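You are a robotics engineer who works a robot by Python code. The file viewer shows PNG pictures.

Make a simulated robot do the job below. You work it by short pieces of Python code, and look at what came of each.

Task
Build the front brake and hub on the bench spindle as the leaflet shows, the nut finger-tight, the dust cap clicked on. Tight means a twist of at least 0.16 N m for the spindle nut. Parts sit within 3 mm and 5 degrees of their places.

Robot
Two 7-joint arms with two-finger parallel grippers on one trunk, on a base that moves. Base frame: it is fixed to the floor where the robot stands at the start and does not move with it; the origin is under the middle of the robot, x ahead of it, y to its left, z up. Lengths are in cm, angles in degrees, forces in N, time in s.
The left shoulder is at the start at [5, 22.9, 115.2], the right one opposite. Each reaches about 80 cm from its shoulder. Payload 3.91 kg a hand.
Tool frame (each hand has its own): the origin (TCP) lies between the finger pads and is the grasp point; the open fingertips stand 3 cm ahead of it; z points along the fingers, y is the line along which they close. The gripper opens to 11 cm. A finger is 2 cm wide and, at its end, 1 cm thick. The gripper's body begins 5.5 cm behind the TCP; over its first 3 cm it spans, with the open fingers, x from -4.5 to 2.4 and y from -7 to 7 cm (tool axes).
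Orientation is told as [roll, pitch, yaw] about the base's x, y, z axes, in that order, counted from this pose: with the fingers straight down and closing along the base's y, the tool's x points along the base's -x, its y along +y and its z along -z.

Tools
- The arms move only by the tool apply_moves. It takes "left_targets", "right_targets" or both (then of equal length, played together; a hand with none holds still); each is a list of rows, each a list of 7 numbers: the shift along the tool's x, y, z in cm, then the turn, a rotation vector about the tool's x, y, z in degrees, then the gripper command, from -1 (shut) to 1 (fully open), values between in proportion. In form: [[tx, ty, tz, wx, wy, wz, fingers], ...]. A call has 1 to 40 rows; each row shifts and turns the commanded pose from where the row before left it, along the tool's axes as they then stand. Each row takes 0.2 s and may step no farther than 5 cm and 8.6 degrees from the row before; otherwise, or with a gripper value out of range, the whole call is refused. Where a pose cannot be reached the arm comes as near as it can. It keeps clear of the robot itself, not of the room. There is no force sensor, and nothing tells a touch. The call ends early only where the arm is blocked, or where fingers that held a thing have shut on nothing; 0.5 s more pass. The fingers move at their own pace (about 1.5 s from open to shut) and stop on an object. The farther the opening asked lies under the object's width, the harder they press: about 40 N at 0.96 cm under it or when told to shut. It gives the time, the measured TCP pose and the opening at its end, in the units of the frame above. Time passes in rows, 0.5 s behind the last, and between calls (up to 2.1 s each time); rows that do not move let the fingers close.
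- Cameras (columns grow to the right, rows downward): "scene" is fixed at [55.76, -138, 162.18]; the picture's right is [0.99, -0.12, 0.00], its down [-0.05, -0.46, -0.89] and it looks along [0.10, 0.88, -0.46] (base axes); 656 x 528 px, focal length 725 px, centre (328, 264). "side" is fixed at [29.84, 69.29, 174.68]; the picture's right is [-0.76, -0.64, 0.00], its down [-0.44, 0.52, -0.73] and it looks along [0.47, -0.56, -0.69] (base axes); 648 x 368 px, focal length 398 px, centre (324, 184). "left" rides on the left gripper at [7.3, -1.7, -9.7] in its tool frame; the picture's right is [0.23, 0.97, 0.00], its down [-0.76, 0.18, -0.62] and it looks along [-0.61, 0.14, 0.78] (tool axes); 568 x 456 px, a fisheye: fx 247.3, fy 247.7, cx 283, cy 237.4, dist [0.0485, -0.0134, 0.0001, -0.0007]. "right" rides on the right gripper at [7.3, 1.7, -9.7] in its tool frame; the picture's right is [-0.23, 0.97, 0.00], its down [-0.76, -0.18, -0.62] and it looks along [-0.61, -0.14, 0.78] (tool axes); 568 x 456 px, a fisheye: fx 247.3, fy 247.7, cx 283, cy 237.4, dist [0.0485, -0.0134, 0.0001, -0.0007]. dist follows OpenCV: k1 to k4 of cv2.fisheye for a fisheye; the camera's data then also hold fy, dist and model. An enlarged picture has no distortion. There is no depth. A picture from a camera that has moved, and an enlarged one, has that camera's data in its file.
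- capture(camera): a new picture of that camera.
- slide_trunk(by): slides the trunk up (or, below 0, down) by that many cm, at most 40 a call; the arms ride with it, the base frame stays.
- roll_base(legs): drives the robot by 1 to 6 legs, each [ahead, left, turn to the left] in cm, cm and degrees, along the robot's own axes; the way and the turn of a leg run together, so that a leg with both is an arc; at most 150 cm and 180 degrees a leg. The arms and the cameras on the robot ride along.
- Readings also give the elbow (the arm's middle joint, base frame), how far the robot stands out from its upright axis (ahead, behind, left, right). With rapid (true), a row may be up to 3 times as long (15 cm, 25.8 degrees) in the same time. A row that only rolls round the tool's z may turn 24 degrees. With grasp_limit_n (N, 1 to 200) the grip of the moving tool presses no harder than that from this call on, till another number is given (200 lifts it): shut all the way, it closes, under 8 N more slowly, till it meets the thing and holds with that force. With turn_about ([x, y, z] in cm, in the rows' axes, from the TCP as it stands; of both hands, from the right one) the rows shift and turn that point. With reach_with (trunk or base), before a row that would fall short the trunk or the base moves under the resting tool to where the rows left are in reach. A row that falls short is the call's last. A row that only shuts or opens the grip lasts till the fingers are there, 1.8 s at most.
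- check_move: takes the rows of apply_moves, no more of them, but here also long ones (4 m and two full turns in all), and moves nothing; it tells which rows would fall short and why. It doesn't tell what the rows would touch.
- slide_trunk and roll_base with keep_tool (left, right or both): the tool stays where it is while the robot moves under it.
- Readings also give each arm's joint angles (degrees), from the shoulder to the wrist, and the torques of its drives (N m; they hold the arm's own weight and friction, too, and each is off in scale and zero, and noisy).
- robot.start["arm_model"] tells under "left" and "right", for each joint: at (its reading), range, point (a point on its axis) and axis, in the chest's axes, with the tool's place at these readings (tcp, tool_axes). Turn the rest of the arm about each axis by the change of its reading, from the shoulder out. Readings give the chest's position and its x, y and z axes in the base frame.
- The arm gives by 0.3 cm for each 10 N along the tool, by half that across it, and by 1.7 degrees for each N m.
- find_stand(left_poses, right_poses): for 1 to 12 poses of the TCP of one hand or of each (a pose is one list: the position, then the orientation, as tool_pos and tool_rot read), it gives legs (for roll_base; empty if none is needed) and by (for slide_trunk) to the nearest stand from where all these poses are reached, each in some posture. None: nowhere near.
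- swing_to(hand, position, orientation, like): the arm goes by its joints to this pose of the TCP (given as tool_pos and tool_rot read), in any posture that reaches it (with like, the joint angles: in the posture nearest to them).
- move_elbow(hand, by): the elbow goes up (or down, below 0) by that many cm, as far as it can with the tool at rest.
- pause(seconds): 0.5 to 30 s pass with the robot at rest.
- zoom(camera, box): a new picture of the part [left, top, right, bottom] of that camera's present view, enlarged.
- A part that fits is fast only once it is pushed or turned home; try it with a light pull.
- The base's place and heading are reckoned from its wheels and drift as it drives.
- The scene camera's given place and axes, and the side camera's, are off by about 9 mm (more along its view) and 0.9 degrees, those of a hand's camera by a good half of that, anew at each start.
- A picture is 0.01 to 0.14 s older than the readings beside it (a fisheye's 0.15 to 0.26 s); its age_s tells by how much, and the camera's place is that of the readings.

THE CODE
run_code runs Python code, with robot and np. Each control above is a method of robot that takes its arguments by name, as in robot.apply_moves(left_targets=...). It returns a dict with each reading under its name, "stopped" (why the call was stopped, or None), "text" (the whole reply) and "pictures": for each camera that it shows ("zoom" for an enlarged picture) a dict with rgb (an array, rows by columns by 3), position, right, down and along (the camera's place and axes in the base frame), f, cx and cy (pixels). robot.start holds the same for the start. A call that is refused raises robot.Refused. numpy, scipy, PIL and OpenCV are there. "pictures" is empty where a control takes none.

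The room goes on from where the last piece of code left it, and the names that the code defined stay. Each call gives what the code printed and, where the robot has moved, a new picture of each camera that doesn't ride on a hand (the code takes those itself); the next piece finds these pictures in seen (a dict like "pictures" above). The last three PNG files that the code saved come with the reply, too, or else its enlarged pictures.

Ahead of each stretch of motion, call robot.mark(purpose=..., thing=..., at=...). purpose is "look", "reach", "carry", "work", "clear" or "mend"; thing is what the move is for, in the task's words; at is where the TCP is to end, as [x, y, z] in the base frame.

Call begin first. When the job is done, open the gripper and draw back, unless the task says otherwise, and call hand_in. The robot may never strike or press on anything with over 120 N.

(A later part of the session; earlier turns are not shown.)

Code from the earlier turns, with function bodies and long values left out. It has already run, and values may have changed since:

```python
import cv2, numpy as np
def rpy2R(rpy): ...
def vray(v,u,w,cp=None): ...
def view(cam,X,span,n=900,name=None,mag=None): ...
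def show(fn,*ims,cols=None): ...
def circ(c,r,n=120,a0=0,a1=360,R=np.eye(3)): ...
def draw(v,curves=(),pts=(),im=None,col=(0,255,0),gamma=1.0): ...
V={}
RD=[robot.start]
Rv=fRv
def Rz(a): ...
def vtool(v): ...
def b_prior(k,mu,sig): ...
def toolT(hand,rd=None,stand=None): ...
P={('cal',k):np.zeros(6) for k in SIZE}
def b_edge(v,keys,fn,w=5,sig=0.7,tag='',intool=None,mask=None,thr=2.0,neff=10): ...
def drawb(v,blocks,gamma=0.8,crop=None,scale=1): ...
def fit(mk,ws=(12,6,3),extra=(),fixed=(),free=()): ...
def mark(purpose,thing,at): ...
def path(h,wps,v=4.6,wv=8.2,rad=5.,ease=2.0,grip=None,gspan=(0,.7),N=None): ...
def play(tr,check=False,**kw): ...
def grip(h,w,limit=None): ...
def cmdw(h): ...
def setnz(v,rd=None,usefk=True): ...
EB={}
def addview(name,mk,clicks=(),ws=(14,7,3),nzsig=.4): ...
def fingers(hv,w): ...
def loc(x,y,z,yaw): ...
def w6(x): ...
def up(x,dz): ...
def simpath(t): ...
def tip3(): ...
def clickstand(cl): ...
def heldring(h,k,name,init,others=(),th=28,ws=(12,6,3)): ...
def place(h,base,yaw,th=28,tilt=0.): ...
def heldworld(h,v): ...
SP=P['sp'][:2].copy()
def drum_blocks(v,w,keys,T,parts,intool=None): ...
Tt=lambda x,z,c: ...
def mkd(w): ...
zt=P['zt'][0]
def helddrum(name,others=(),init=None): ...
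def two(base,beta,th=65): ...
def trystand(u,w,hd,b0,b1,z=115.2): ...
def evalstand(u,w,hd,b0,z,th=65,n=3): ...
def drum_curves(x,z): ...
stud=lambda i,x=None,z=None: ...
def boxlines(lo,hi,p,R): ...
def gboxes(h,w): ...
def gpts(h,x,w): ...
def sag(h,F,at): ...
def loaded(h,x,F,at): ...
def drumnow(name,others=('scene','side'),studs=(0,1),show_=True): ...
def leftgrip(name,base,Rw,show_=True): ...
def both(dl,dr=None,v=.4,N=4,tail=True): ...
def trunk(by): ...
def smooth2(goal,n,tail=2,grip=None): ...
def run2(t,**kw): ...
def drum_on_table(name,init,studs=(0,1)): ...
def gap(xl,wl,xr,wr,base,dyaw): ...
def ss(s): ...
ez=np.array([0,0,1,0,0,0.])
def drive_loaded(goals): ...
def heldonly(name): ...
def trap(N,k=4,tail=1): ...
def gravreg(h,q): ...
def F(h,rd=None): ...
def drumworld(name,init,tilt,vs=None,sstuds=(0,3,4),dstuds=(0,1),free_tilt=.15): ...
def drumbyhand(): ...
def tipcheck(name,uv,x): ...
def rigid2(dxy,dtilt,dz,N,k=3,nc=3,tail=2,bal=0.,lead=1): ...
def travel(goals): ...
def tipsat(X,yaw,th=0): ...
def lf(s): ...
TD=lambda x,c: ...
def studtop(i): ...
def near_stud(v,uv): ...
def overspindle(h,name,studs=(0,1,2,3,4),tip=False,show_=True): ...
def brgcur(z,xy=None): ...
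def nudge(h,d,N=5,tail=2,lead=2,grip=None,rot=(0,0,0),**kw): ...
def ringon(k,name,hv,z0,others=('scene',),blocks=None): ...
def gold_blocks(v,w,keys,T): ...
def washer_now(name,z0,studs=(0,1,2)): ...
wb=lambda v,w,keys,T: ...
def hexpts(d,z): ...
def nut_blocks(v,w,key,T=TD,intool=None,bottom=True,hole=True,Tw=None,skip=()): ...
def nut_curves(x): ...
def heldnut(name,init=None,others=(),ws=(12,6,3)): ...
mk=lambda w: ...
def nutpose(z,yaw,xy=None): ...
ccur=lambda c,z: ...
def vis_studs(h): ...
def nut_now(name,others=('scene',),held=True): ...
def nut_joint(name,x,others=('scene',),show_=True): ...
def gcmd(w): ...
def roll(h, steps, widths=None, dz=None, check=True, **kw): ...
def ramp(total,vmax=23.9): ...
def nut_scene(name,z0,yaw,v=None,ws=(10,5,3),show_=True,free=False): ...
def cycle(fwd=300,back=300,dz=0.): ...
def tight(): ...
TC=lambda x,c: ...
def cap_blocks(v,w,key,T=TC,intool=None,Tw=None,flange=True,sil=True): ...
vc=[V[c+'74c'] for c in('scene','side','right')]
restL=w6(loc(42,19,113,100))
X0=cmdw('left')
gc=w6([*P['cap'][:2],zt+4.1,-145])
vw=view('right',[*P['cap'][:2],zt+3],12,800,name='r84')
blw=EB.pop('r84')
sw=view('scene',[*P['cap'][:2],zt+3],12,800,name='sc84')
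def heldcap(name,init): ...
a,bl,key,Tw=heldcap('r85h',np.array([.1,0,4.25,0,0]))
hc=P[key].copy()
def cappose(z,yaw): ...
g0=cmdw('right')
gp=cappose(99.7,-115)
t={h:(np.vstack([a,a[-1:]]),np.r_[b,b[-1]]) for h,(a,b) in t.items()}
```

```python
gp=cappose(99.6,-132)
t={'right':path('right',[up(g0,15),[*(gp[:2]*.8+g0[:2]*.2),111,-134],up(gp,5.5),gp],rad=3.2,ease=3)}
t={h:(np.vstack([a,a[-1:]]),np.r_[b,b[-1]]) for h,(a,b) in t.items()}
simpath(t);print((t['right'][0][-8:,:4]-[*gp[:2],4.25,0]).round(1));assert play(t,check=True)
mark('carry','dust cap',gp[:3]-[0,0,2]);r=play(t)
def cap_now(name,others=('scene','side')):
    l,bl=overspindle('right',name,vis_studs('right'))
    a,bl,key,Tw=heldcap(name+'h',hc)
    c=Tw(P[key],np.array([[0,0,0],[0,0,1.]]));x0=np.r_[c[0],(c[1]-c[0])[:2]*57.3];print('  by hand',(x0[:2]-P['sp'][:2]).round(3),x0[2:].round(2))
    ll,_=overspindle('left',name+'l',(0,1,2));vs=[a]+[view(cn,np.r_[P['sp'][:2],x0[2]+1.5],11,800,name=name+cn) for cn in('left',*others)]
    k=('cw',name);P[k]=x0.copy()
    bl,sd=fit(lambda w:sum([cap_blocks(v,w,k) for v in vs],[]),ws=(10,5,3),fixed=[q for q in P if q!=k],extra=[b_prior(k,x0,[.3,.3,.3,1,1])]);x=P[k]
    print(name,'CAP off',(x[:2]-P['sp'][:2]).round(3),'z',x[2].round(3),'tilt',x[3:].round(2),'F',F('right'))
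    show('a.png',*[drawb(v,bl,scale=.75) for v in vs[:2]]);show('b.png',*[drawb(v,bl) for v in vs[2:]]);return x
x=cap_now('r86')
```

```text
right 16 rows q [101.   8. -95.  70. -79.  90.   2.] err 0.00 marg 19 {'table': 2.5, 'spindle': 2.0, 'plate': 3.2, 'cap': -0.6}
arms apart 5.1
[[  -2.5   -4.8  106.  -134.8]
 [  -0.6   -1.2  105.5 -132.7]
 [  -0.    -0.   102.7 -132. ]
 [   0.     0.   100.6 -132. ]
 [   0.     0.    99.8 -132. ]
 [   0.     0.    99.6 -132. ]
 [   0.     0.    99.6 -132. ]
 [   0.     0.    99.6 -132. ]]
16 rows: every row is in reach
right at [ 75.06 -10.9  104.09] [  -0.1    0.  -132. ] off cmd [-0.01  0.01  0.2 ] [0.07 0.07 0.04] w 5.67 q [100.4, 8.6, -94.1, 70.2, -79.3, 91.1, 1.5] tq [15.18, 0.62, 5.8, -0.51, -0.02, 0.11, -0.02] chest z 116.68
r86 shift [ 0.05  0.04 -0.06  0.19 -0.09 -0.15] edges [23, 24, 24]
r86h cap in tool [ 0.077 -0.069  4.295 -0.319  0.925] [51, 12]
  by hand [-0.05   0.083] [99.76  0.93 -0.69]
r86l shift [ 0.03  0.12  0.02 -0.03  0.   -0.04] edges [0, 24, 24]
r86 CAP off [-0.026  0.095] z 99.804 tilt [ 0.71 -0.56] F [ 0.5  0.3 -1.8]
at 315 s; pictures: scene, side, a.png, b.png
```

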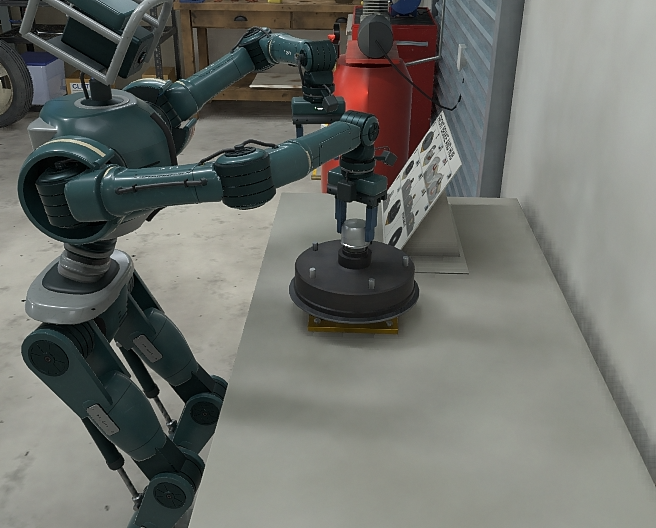

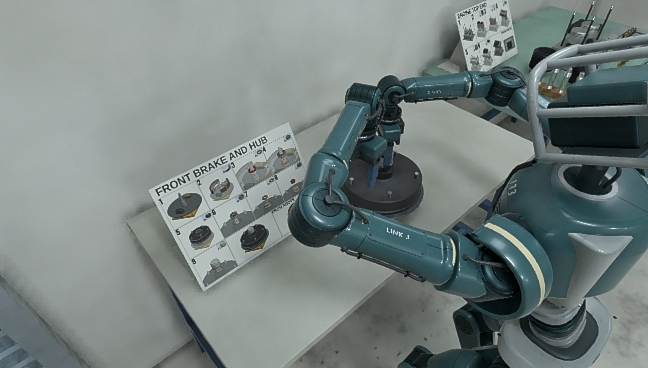

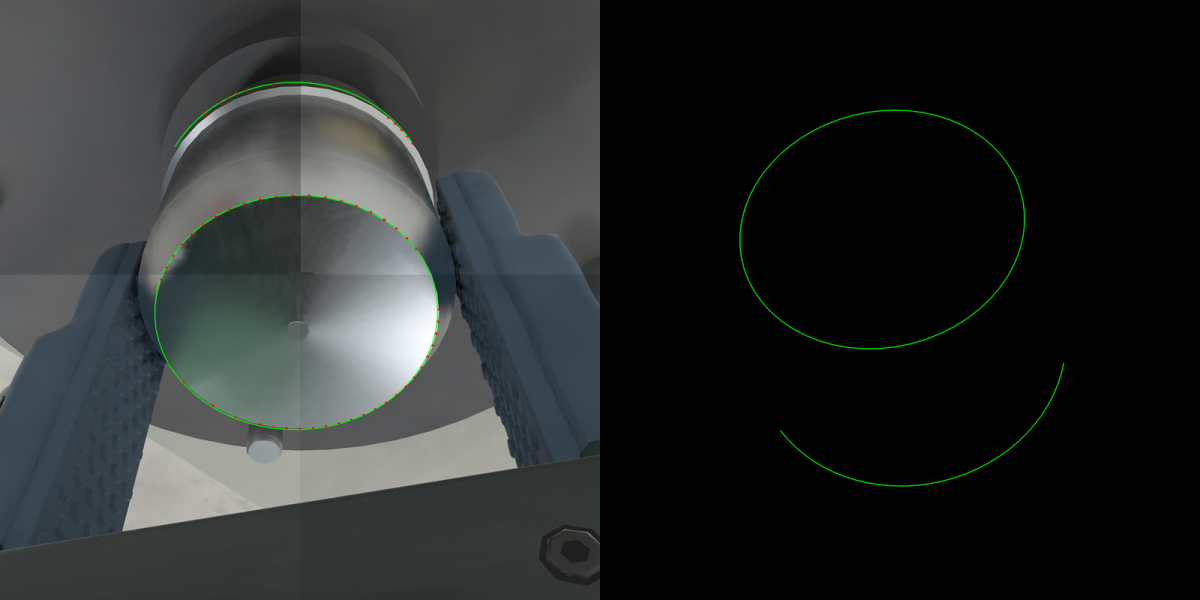

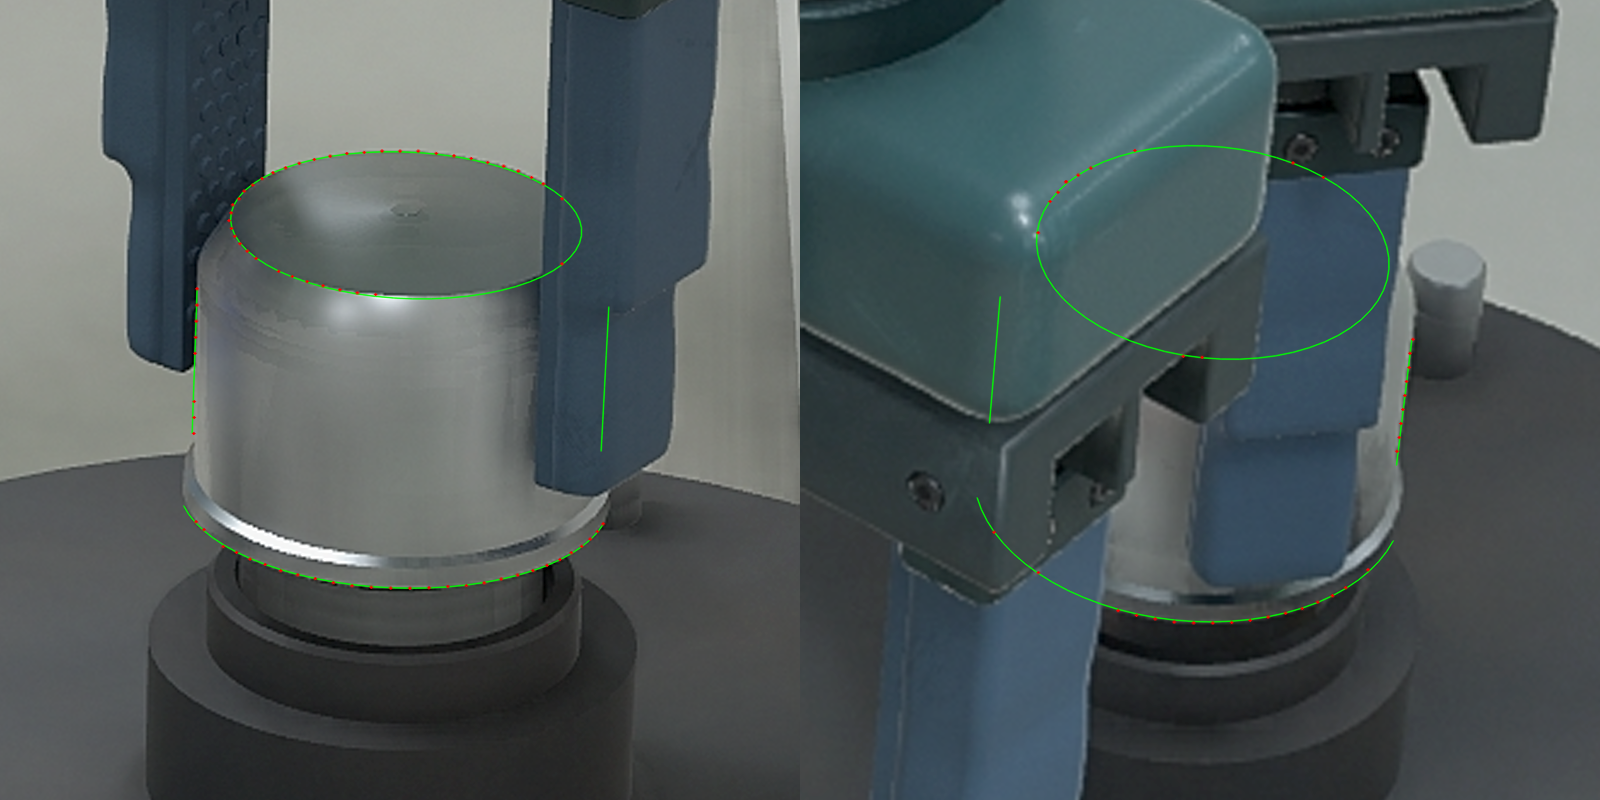

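```python
r=nudge('right',[.01,-.06,-2.1],N=7,lead=1,tail=1)
def cap_now(name,others=('scene','side')):
    l,bl=overspindle('right',name,vis_studs('right'))
    a,bl,key,Tw=heldcap(name+'h',HC[-1]);HC.append(P[key].copy())
    c=Tw(P[key],np.array([[0,0,0],[0,0,1.]]));x0=np.r_[c[0],(c[1]-c[0])[:2]*57.3];print('  by hand',(x0[:2]-P['sp'][:2]).round(3),x0[2:].round(2))
    vs=[a]+[view(cn,np.r_[P['sp'][:2],99.2],11,800,name=name+cn) for cn in others]
    k=('cw',name);P[k]=x0.copy()
    bl,sd=fit(lambda w:sum([cap_blocks(v,w,k)[v['cam']=='side':] for v in vs],[]),ws=(10,5,3),fixed=[q for q in P if q!=k],extra=[b_prior(k,x0,[.3,.3,.3,1,1])]);x=P[k]
    print(name,'CAP off',(x[:2]-P['sp'][:2]).round(3),'z',x[2].round(3),'tilt',x[3:].round(2),'F',F('right'))
    show('b.png',drawb(vs[1],bl),draw(vs[2],[],[]));return x
HC=[hc];x=cap_now('r87')
```

```text
right at [ 75.03 -11.19 102.91] [  -0.5    0.  -132.1] off cmd [-0.05 -0.22  1.12] [ 0.33  0.37 -0.06] w 5.67 q [99.1, 8.8, -94.7, 70.3, -80.1, 90.0, 1.4] tq [7.01, -1.72, 1.07, 0.74, 0.24, 0.03, -0.05] chest z 116.74
F [ 1.2 -1.6 15.5] 316.7
r87 shift [ 0.03  0.13 -0.01  0.22  0.21 -0.07] edges [23, 24, 24]
r87h cap in tool [ 0.073 -0.067  4.3   -0.318  0.949] [51, 13]
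  by hand [-0.009 -0.063] [98.51  1.38 -0.83]
r87 CAP off [-0.002 -0.098] z 98.561 tilt [0.84 0.07] F [ 1.2 -1.6 15.5]
at 317 s; pictures: scene, side, b.png
```

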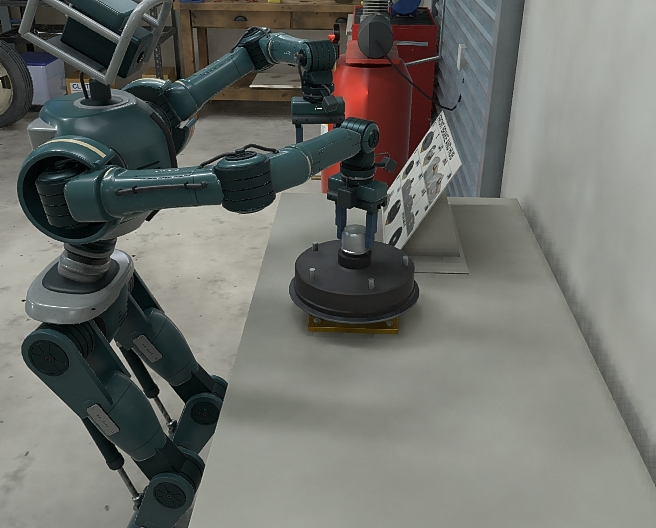

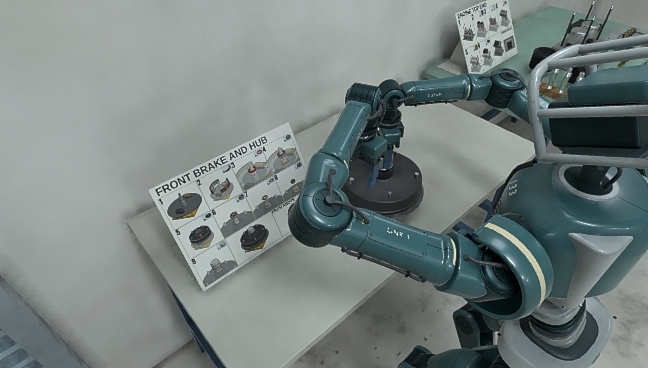

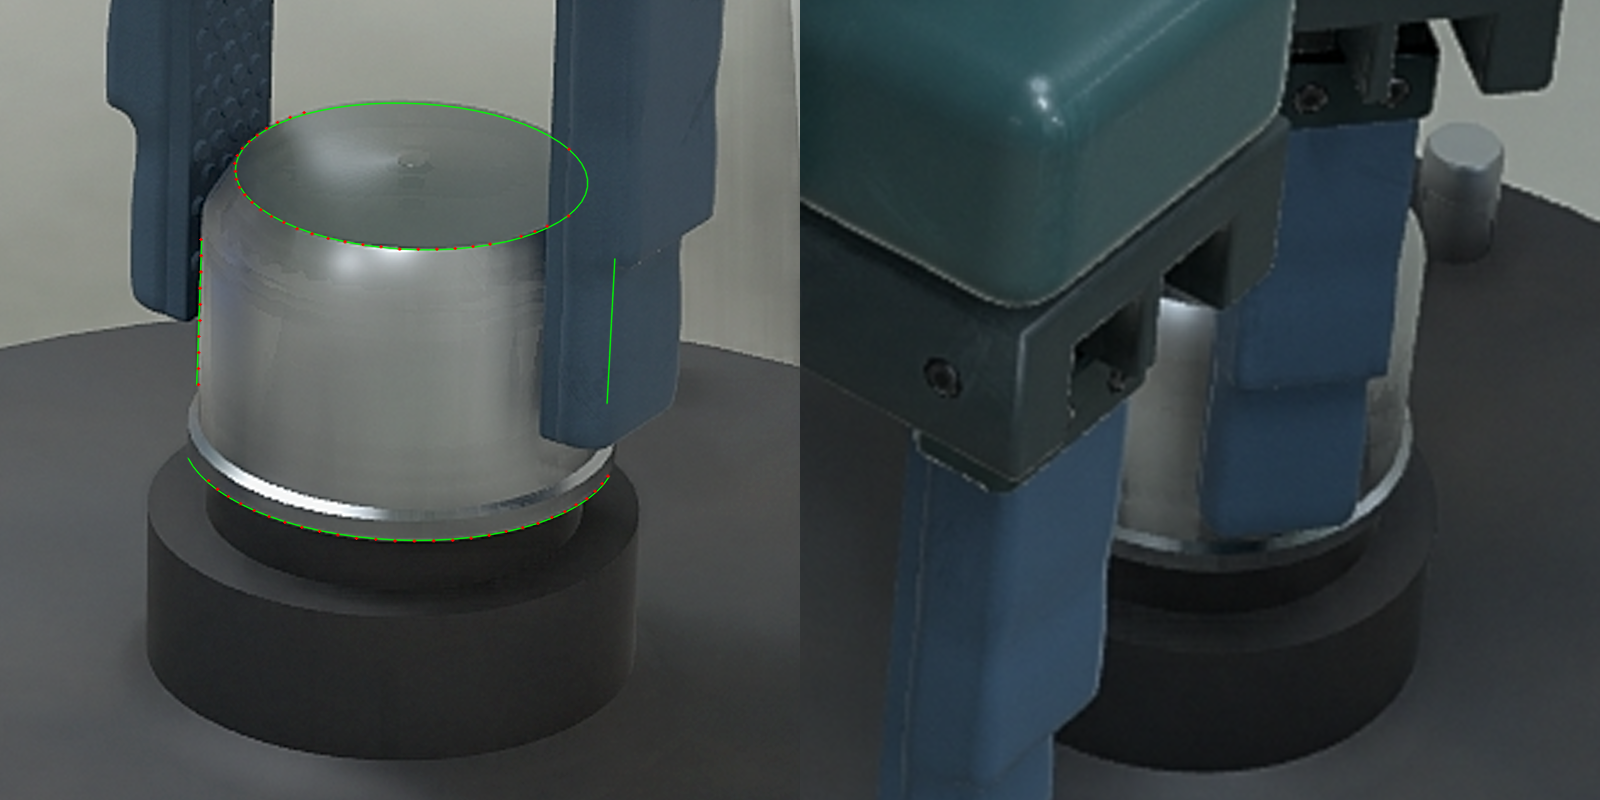

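```python
xd,vsd,bl=drumworld('d87',P['drumS'][:4],[0,0],dstuds=(2,3,4),free_tilt=.5)
s2=view('scene',np.r_[P['sp'][:2],98.4],8.5,1000,name='s87b');d2=view('side',np.r_[P['sp'][:2],98.4],8.5,1000,name='d87b')
def marks(xc):
    return [TD(xd,circ([0,0,7.9],3.4)),TD(xd,circ([0,0,7.9],2.6)),TC(xc,circ([0,0,0],2.98))]
show('a.png',draw(s2,marks(x),[],gamma=.6),draw(d2,marks(x),[],gamma=.6))
show('b.png',draw(s2,[],[],gamma=.6),draw(V['r87h'],marks(x),[],gamma=.5))
```

```text
d87 drum-spindle [-0.005 -0.011] z 89.61 yaw -7.92 tilt [-0.37  0.04] [22, 24, 23, 50, 30, 24, 24, 22, 28]
at 317 s; pictures: a.png, b.png
```

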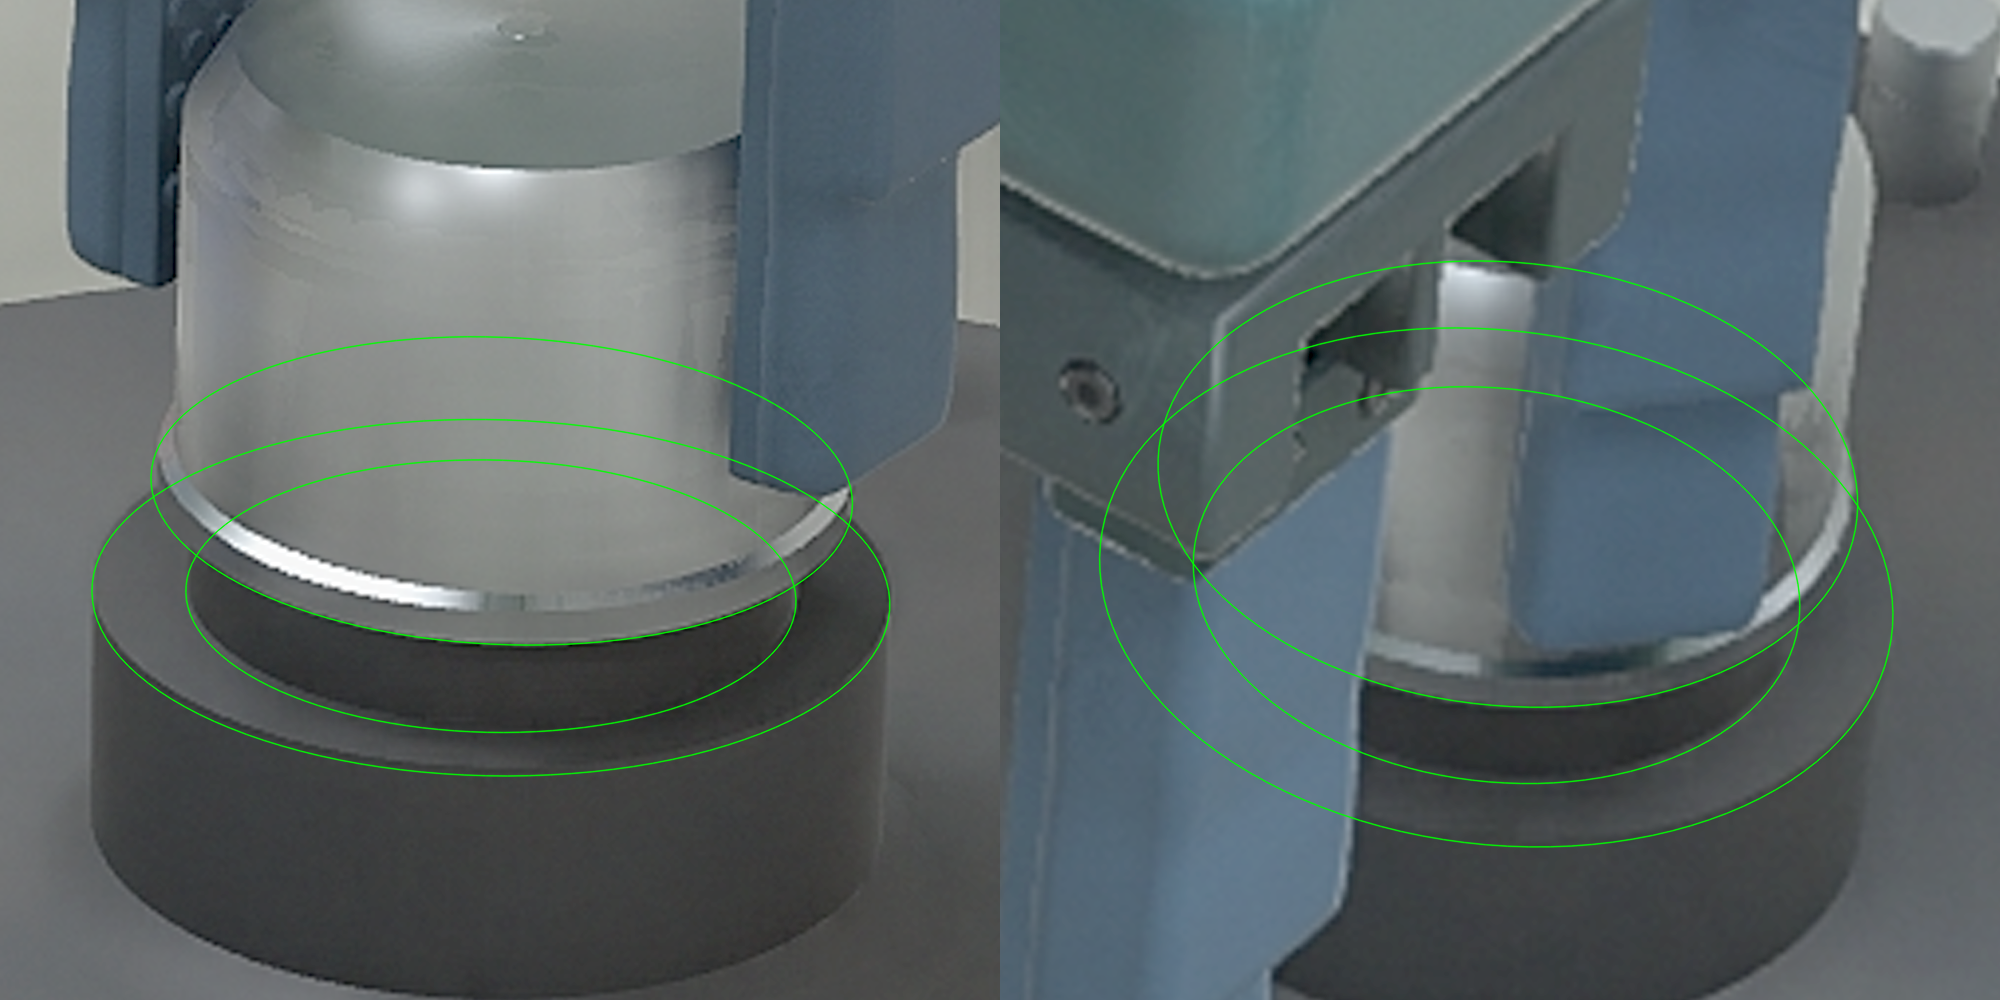

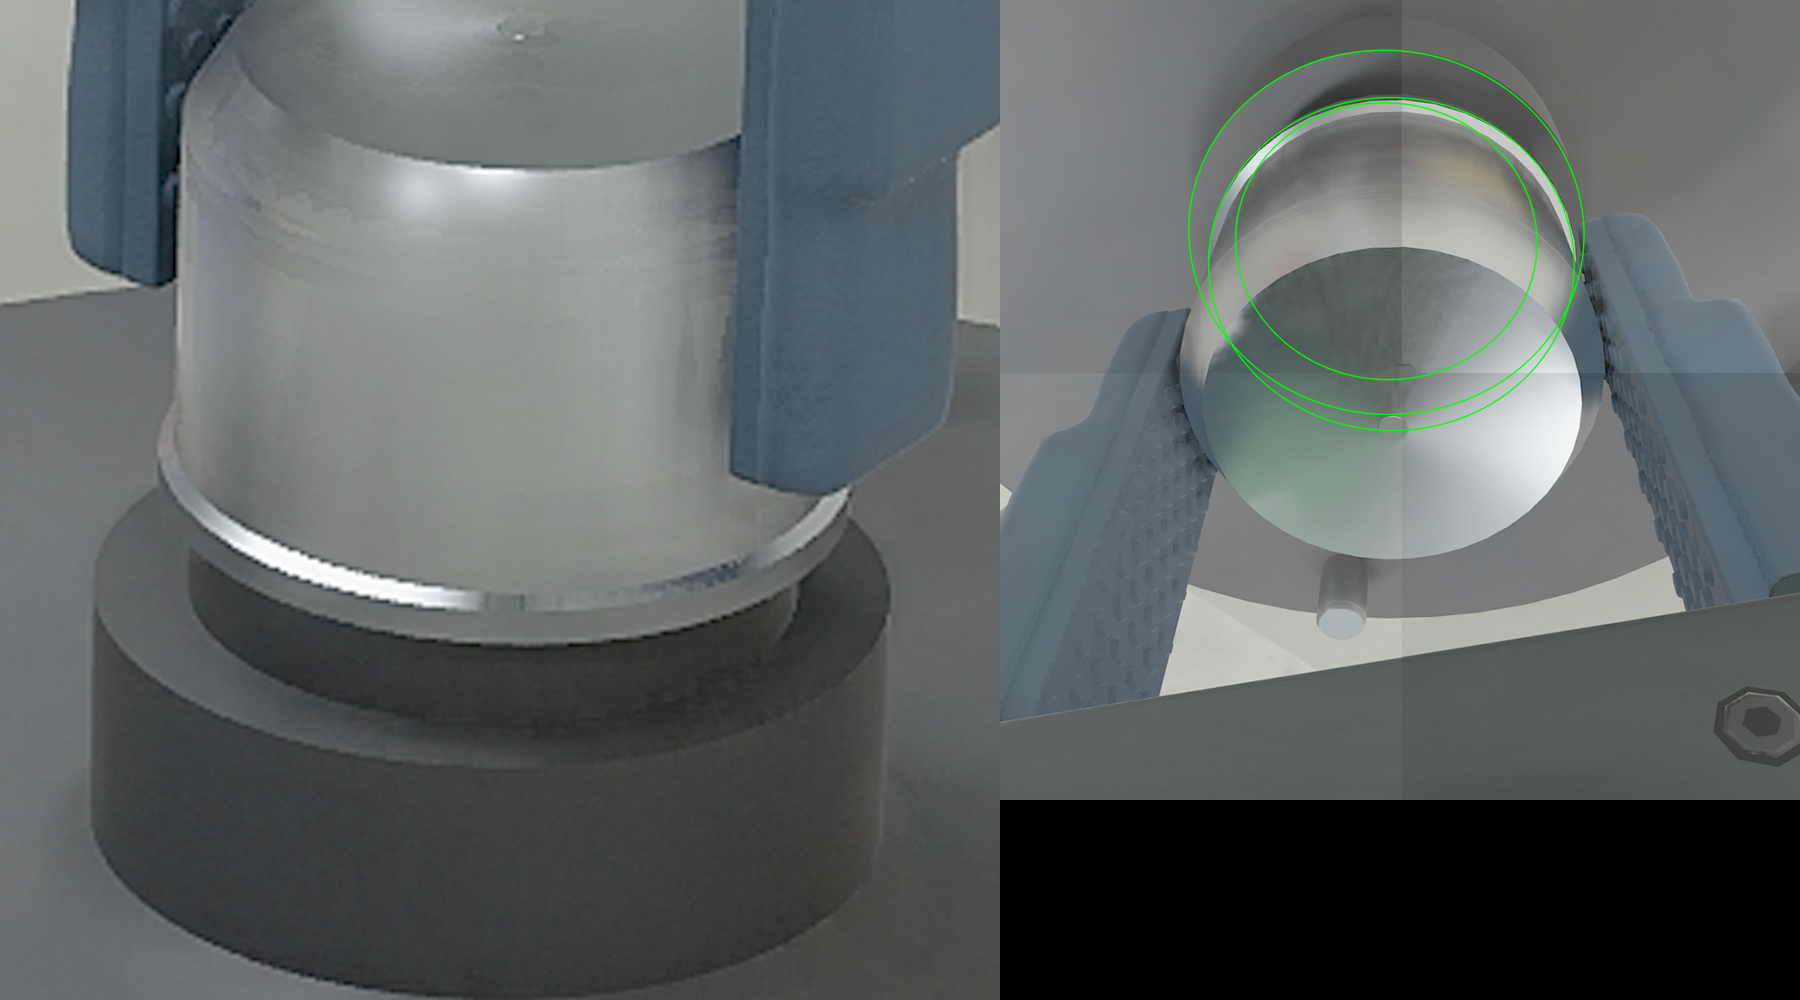

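```python
mark('mend','dust cap',[*SP[:2],102.8])
r=nudge('right',[-.03,.08,.72],N=2,lead=2,tail=2)
x=cap_now('r88');xd,vsd,bl=drumworld('d88',P['drumS'][:4],[0,0],dstuds=(2,3,4),free_tilt=.5)
```

```text
right at [ 75.06 -11.15 102.92] [  -0.2   -0.3 -132.1] off cmd [ 0.01 -0.26  0.41] [-0.09  0.35 -0.06] w 5.67 q [99.3, 8.6, -94.7, 70.2, -80.1, 90.2, 1.4] tq [12.79, -0.69, 4.86, 0.41, 0.09, -0.42, 0.02] chest z 116.72
F [-0.8 -2.2  3.6] 317.6
r88 shift [-0.    0.11 -0.09  0.17  0.09 -0.02] edges [24, 24, 24]
r88h cap in tool [ 0.084  0.007  4.279 -0.392 -0.087] [51, 9]
  by hand [ 0.054 -0.088] [98.56  0.53  0.21]
r88 CAP off [ 0.033 -0.043] z 98.584 tilt [ 0.87 -0.26] F [-0.8 -2.2  3.6]
d88 drum-spindle [-0.01  -0.008] z 89.62 yaw -7.99 tilt [-0.09  0.07] [22, 23, 23, 46, 33, 22, 23, 22, 29]
at 318 s; pictures: scene, side, b.png
```

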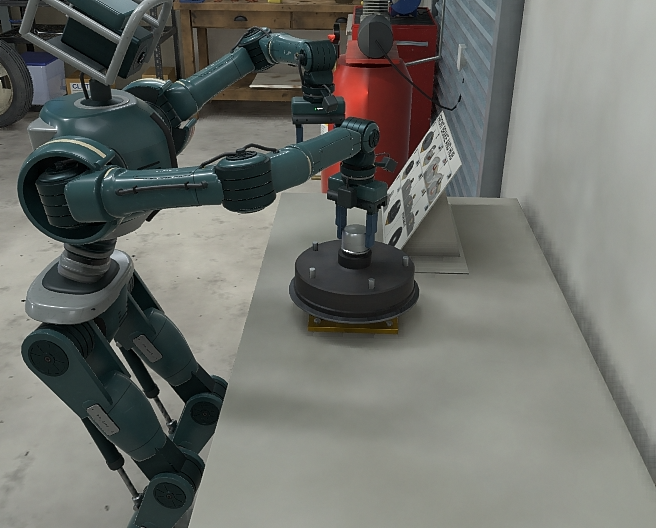

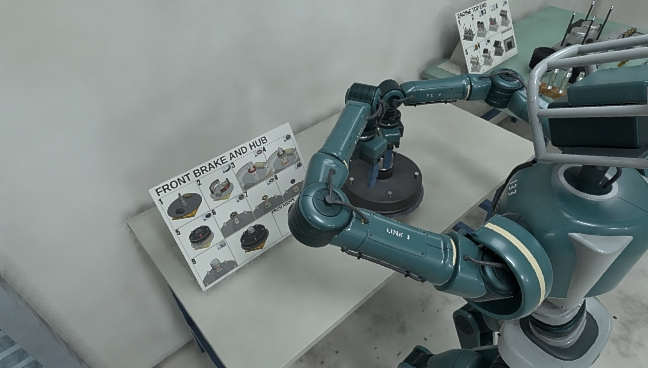

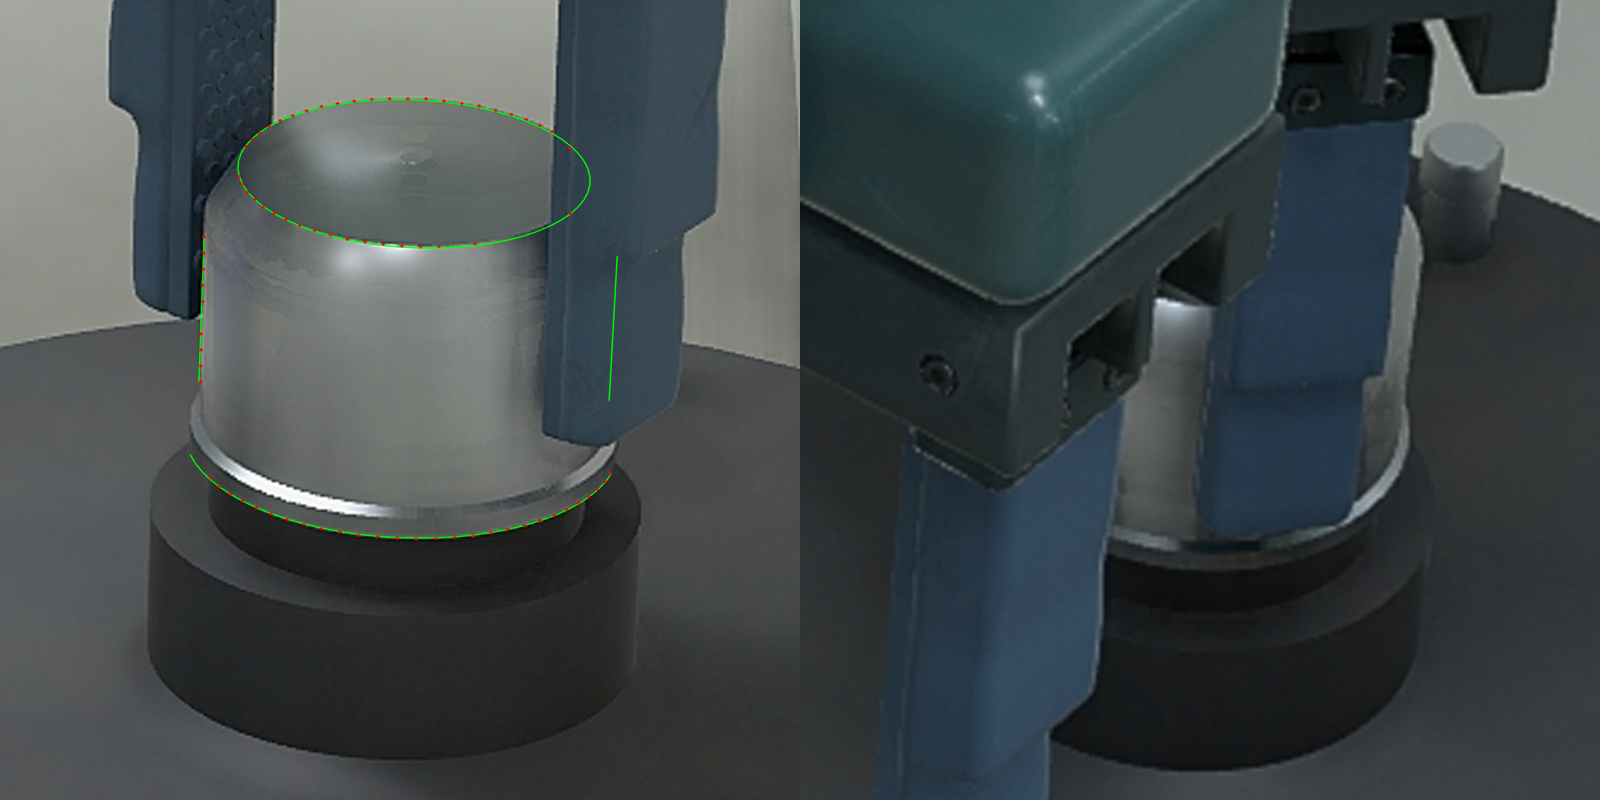

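```python
r=nudge('right',[-.05,0,.42],N=2,lead=2,tail=2)
x=cap_now('r89');xd,vsd,bl=drumworld('d89',P['drumS'][:4],[0,0],dstuds=(2,3,4),free_tilt=.5)
def relcap(name,x):
    # cap flange and hub boss fitted in the same two fixed pictures
    s2=view('scene',np.r_[P['sp'][:2],99],10,1100,name=name+'s2');d2=view('side',np.r_[P['sp'][:2],99],10,1100,name=name+'d2');k=('rc',name);P[k]=x.copy()
    bl,sd=fit(lambda w:cap_blocks(s2,w,k)[:4]+cap_blocks(d2,w,k)[1:],ws=(8,4),fixed=[q for q in P if q!=k],extra=[b_prior(k,x,[.3,.3,.3,1,1])]);y=P[k]
    neck=TD(xd,np.array([[0,0,9.]]))[0];print('cap - neck',(y[:3]-neck).round(3),'tilt',y[3:].round(2))
    show('a.png',drawb(s2,bl,scale=.8,gamma=.7),drawb(d2,bl,scale=.8,gamma=.7));return y
y=relcap('r89',x)
```

```text
right at [ 75.05 -11.06 103.08] [  -0.2    0.1 -132.1] off cmd [ 0.05 -0.17  0.15] [ 0.21  0.08 -0.06] w 5.67 q [99.3, 8.7, -94.6, 70.5, -80.1, 90.1, 1.6] tq [15.44, -0.35, 5.9, -0.6, 0.0, 0.14, -0.01] chest z 116.73
F [ 0.6 -0.2 -2.2] 318.5
r89 shift [ 0.04  0.05 -0.09  0.05 -0.05  0.02] edges [23, 24, 24]
r89h cap in tool [ 0.084 -0.008  4.281 -0.363  0.107] [50, 9]
  by hand [ 0.04 -0.04] [98.62  0.39  0.  ]
r89 CAP off [ 0.042 -0.   ] z 98.671 tilt [ 0.6  -0.36] F [ 0.6 -0.2 -2.2]
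d89 drum-spindle [-0.011 -0.005] z 89.62 yaw -8.04 tilt [-0.05 -0.  ] [22, 23, 22, 45, 30, 24, 23, 22, 28]
cap - neck [0.07  0.015 0.054] tilt [ 0.42 -0.44]
at 319 s; pictures: scene, side, b.png, a.png
```

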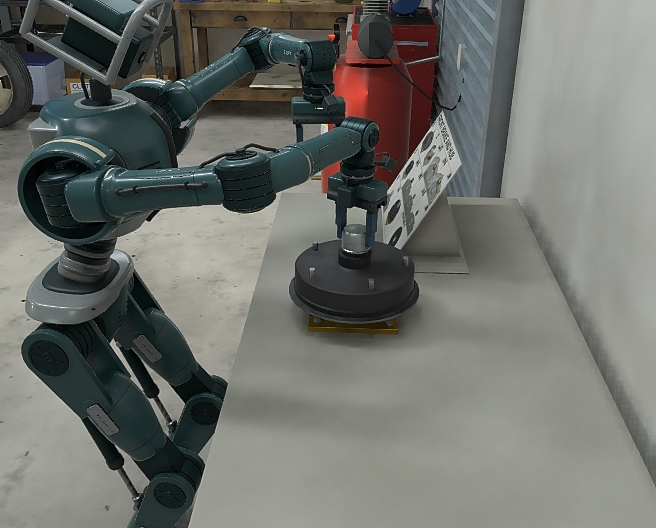

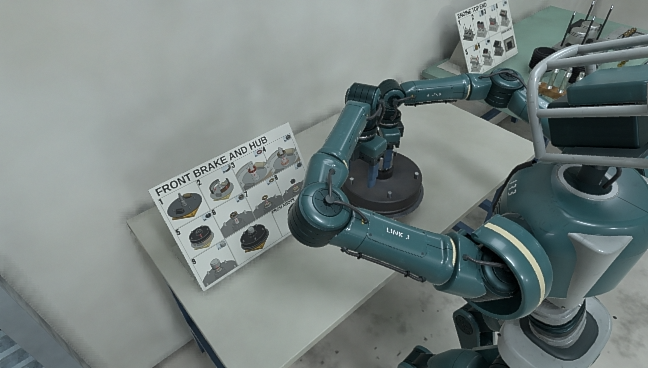

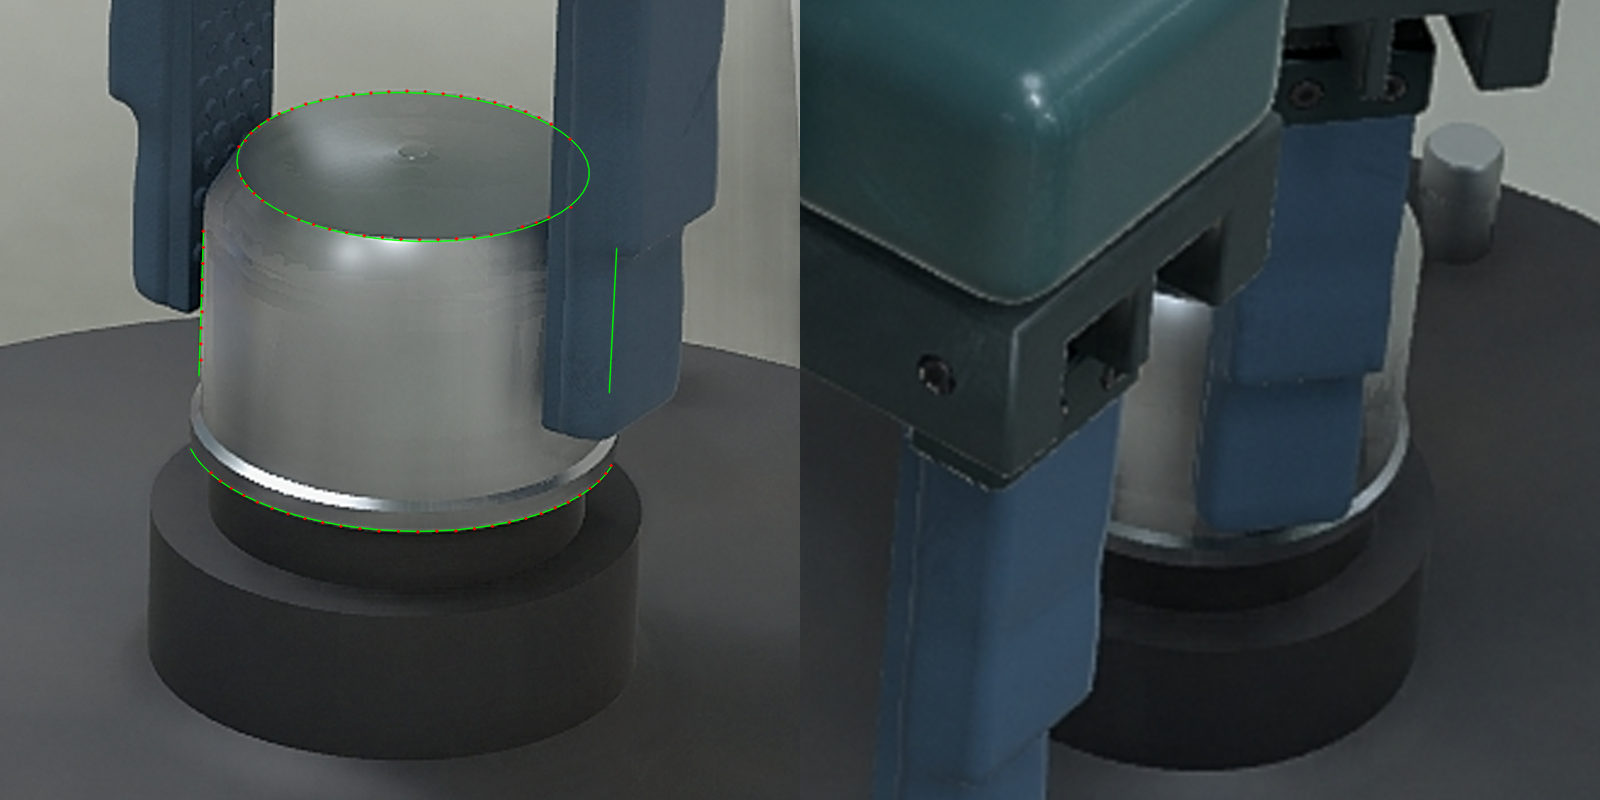

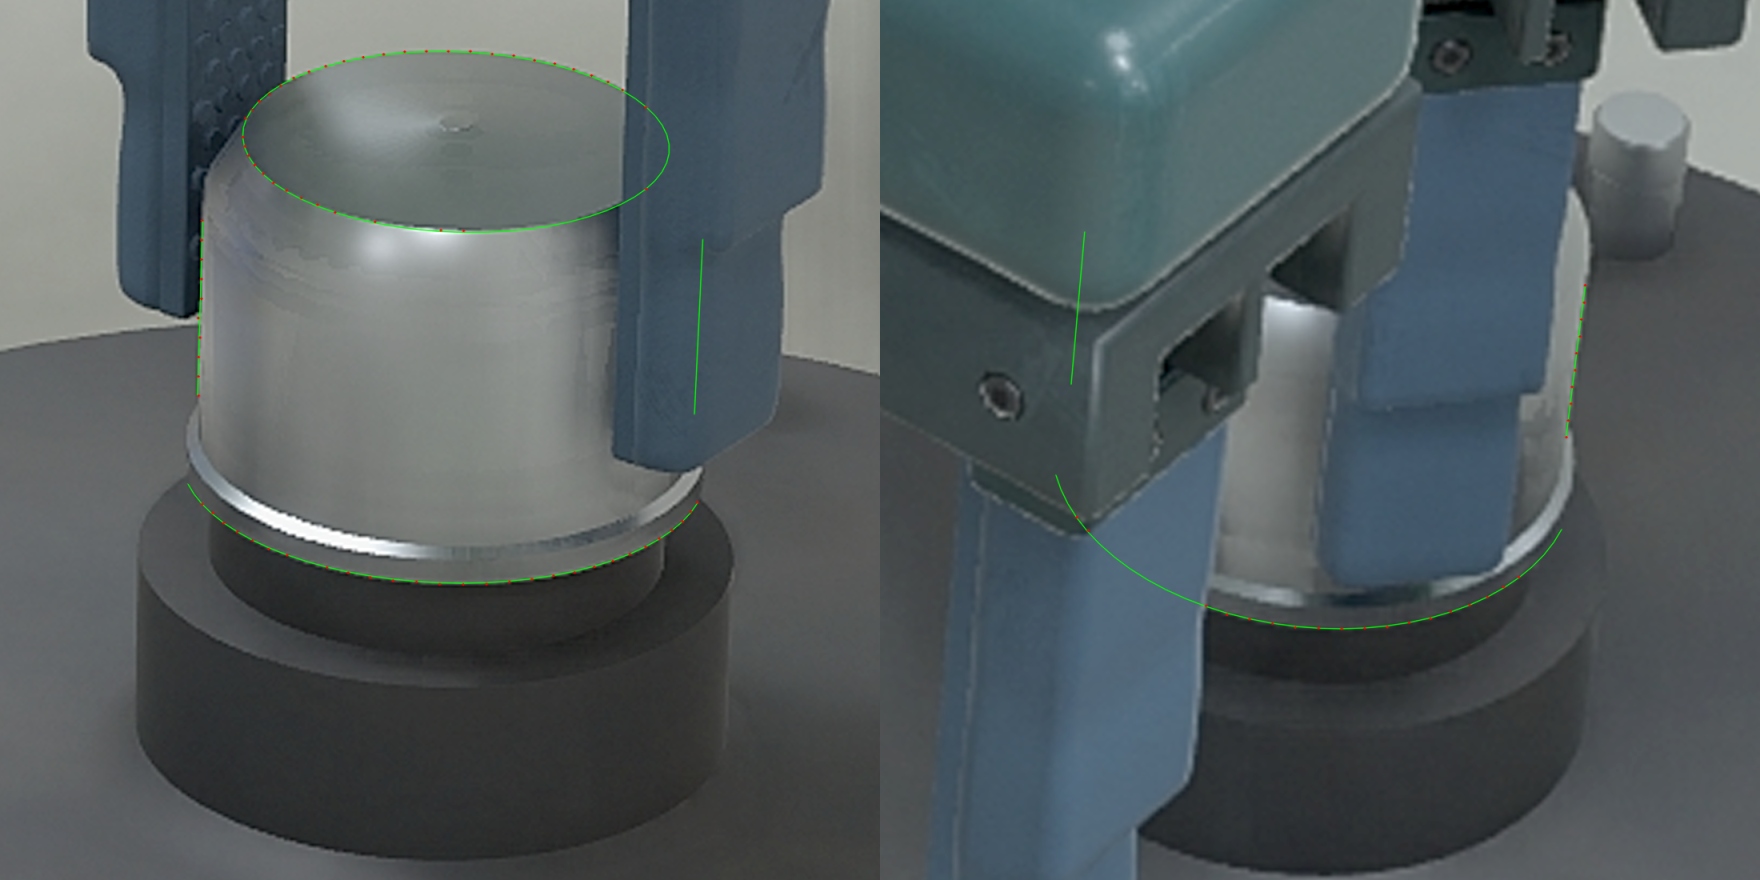

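```python
mark('work','dust cap',[*SP[:2],101.9])
X0=cmdw('right');d=np.array([-.07,.01,0,0,0,0])
X=X0+d+np.outer([0,0,-.1,-.25,-.45,-.45],ez)
r=play({'right':(X,np.zeros(len(X)))});print(F('right'))
x=cap_now('r90');xd,vsd,bl=drumworld('d90',P['drumS'][:4],[0,0],dstuds=(2,3,4),free_tilt=.5);y=relcap('r90',x)
```

```text
right at [ 75.03 -11.05 102.63] [  -0.2    0.1 -132.1] off cmd [ 0.1  -0.17  0.15] [ 0.21  0.08 -0.06] w 5.67 q [99.0, 9.0, -94.8, 71.0, -80.4, 89.7, 1.8] tq [14.63, 0.37, 5.85, -0.19, -0.07, 0.02, -0.03] chest z 116.73
[ 0.1 -0.  -0.8]
r90 shift [ 0.01  0.15  0.1   0.11 -0.07  0.06] edges [24, 24, 24]
r90h cap in tool [ 0.08   0.014  4.278 -0.447 -0.198] [50, 10]
  by hand [-0.055 -0.023] [98.42  0.2   0.23]
r90 CAP off [-0.053 -0.059] z 98.345 tilt [ 0.27 -0.2 ] F [ 0.1 -0.  -0.8]
d90 drum-spindle [-0.01  -0.005] z 89.62 yaw -8.03 tilt [-0.04  0.01] [22, 24, 23, 44, 34, 24, 23, 20, 26]
cap - neck [-0.025 -0.043 -0.276] tilt [ 0.21 -0.42]
at 320 s; pictures: scene, side, b.png, a.png
```

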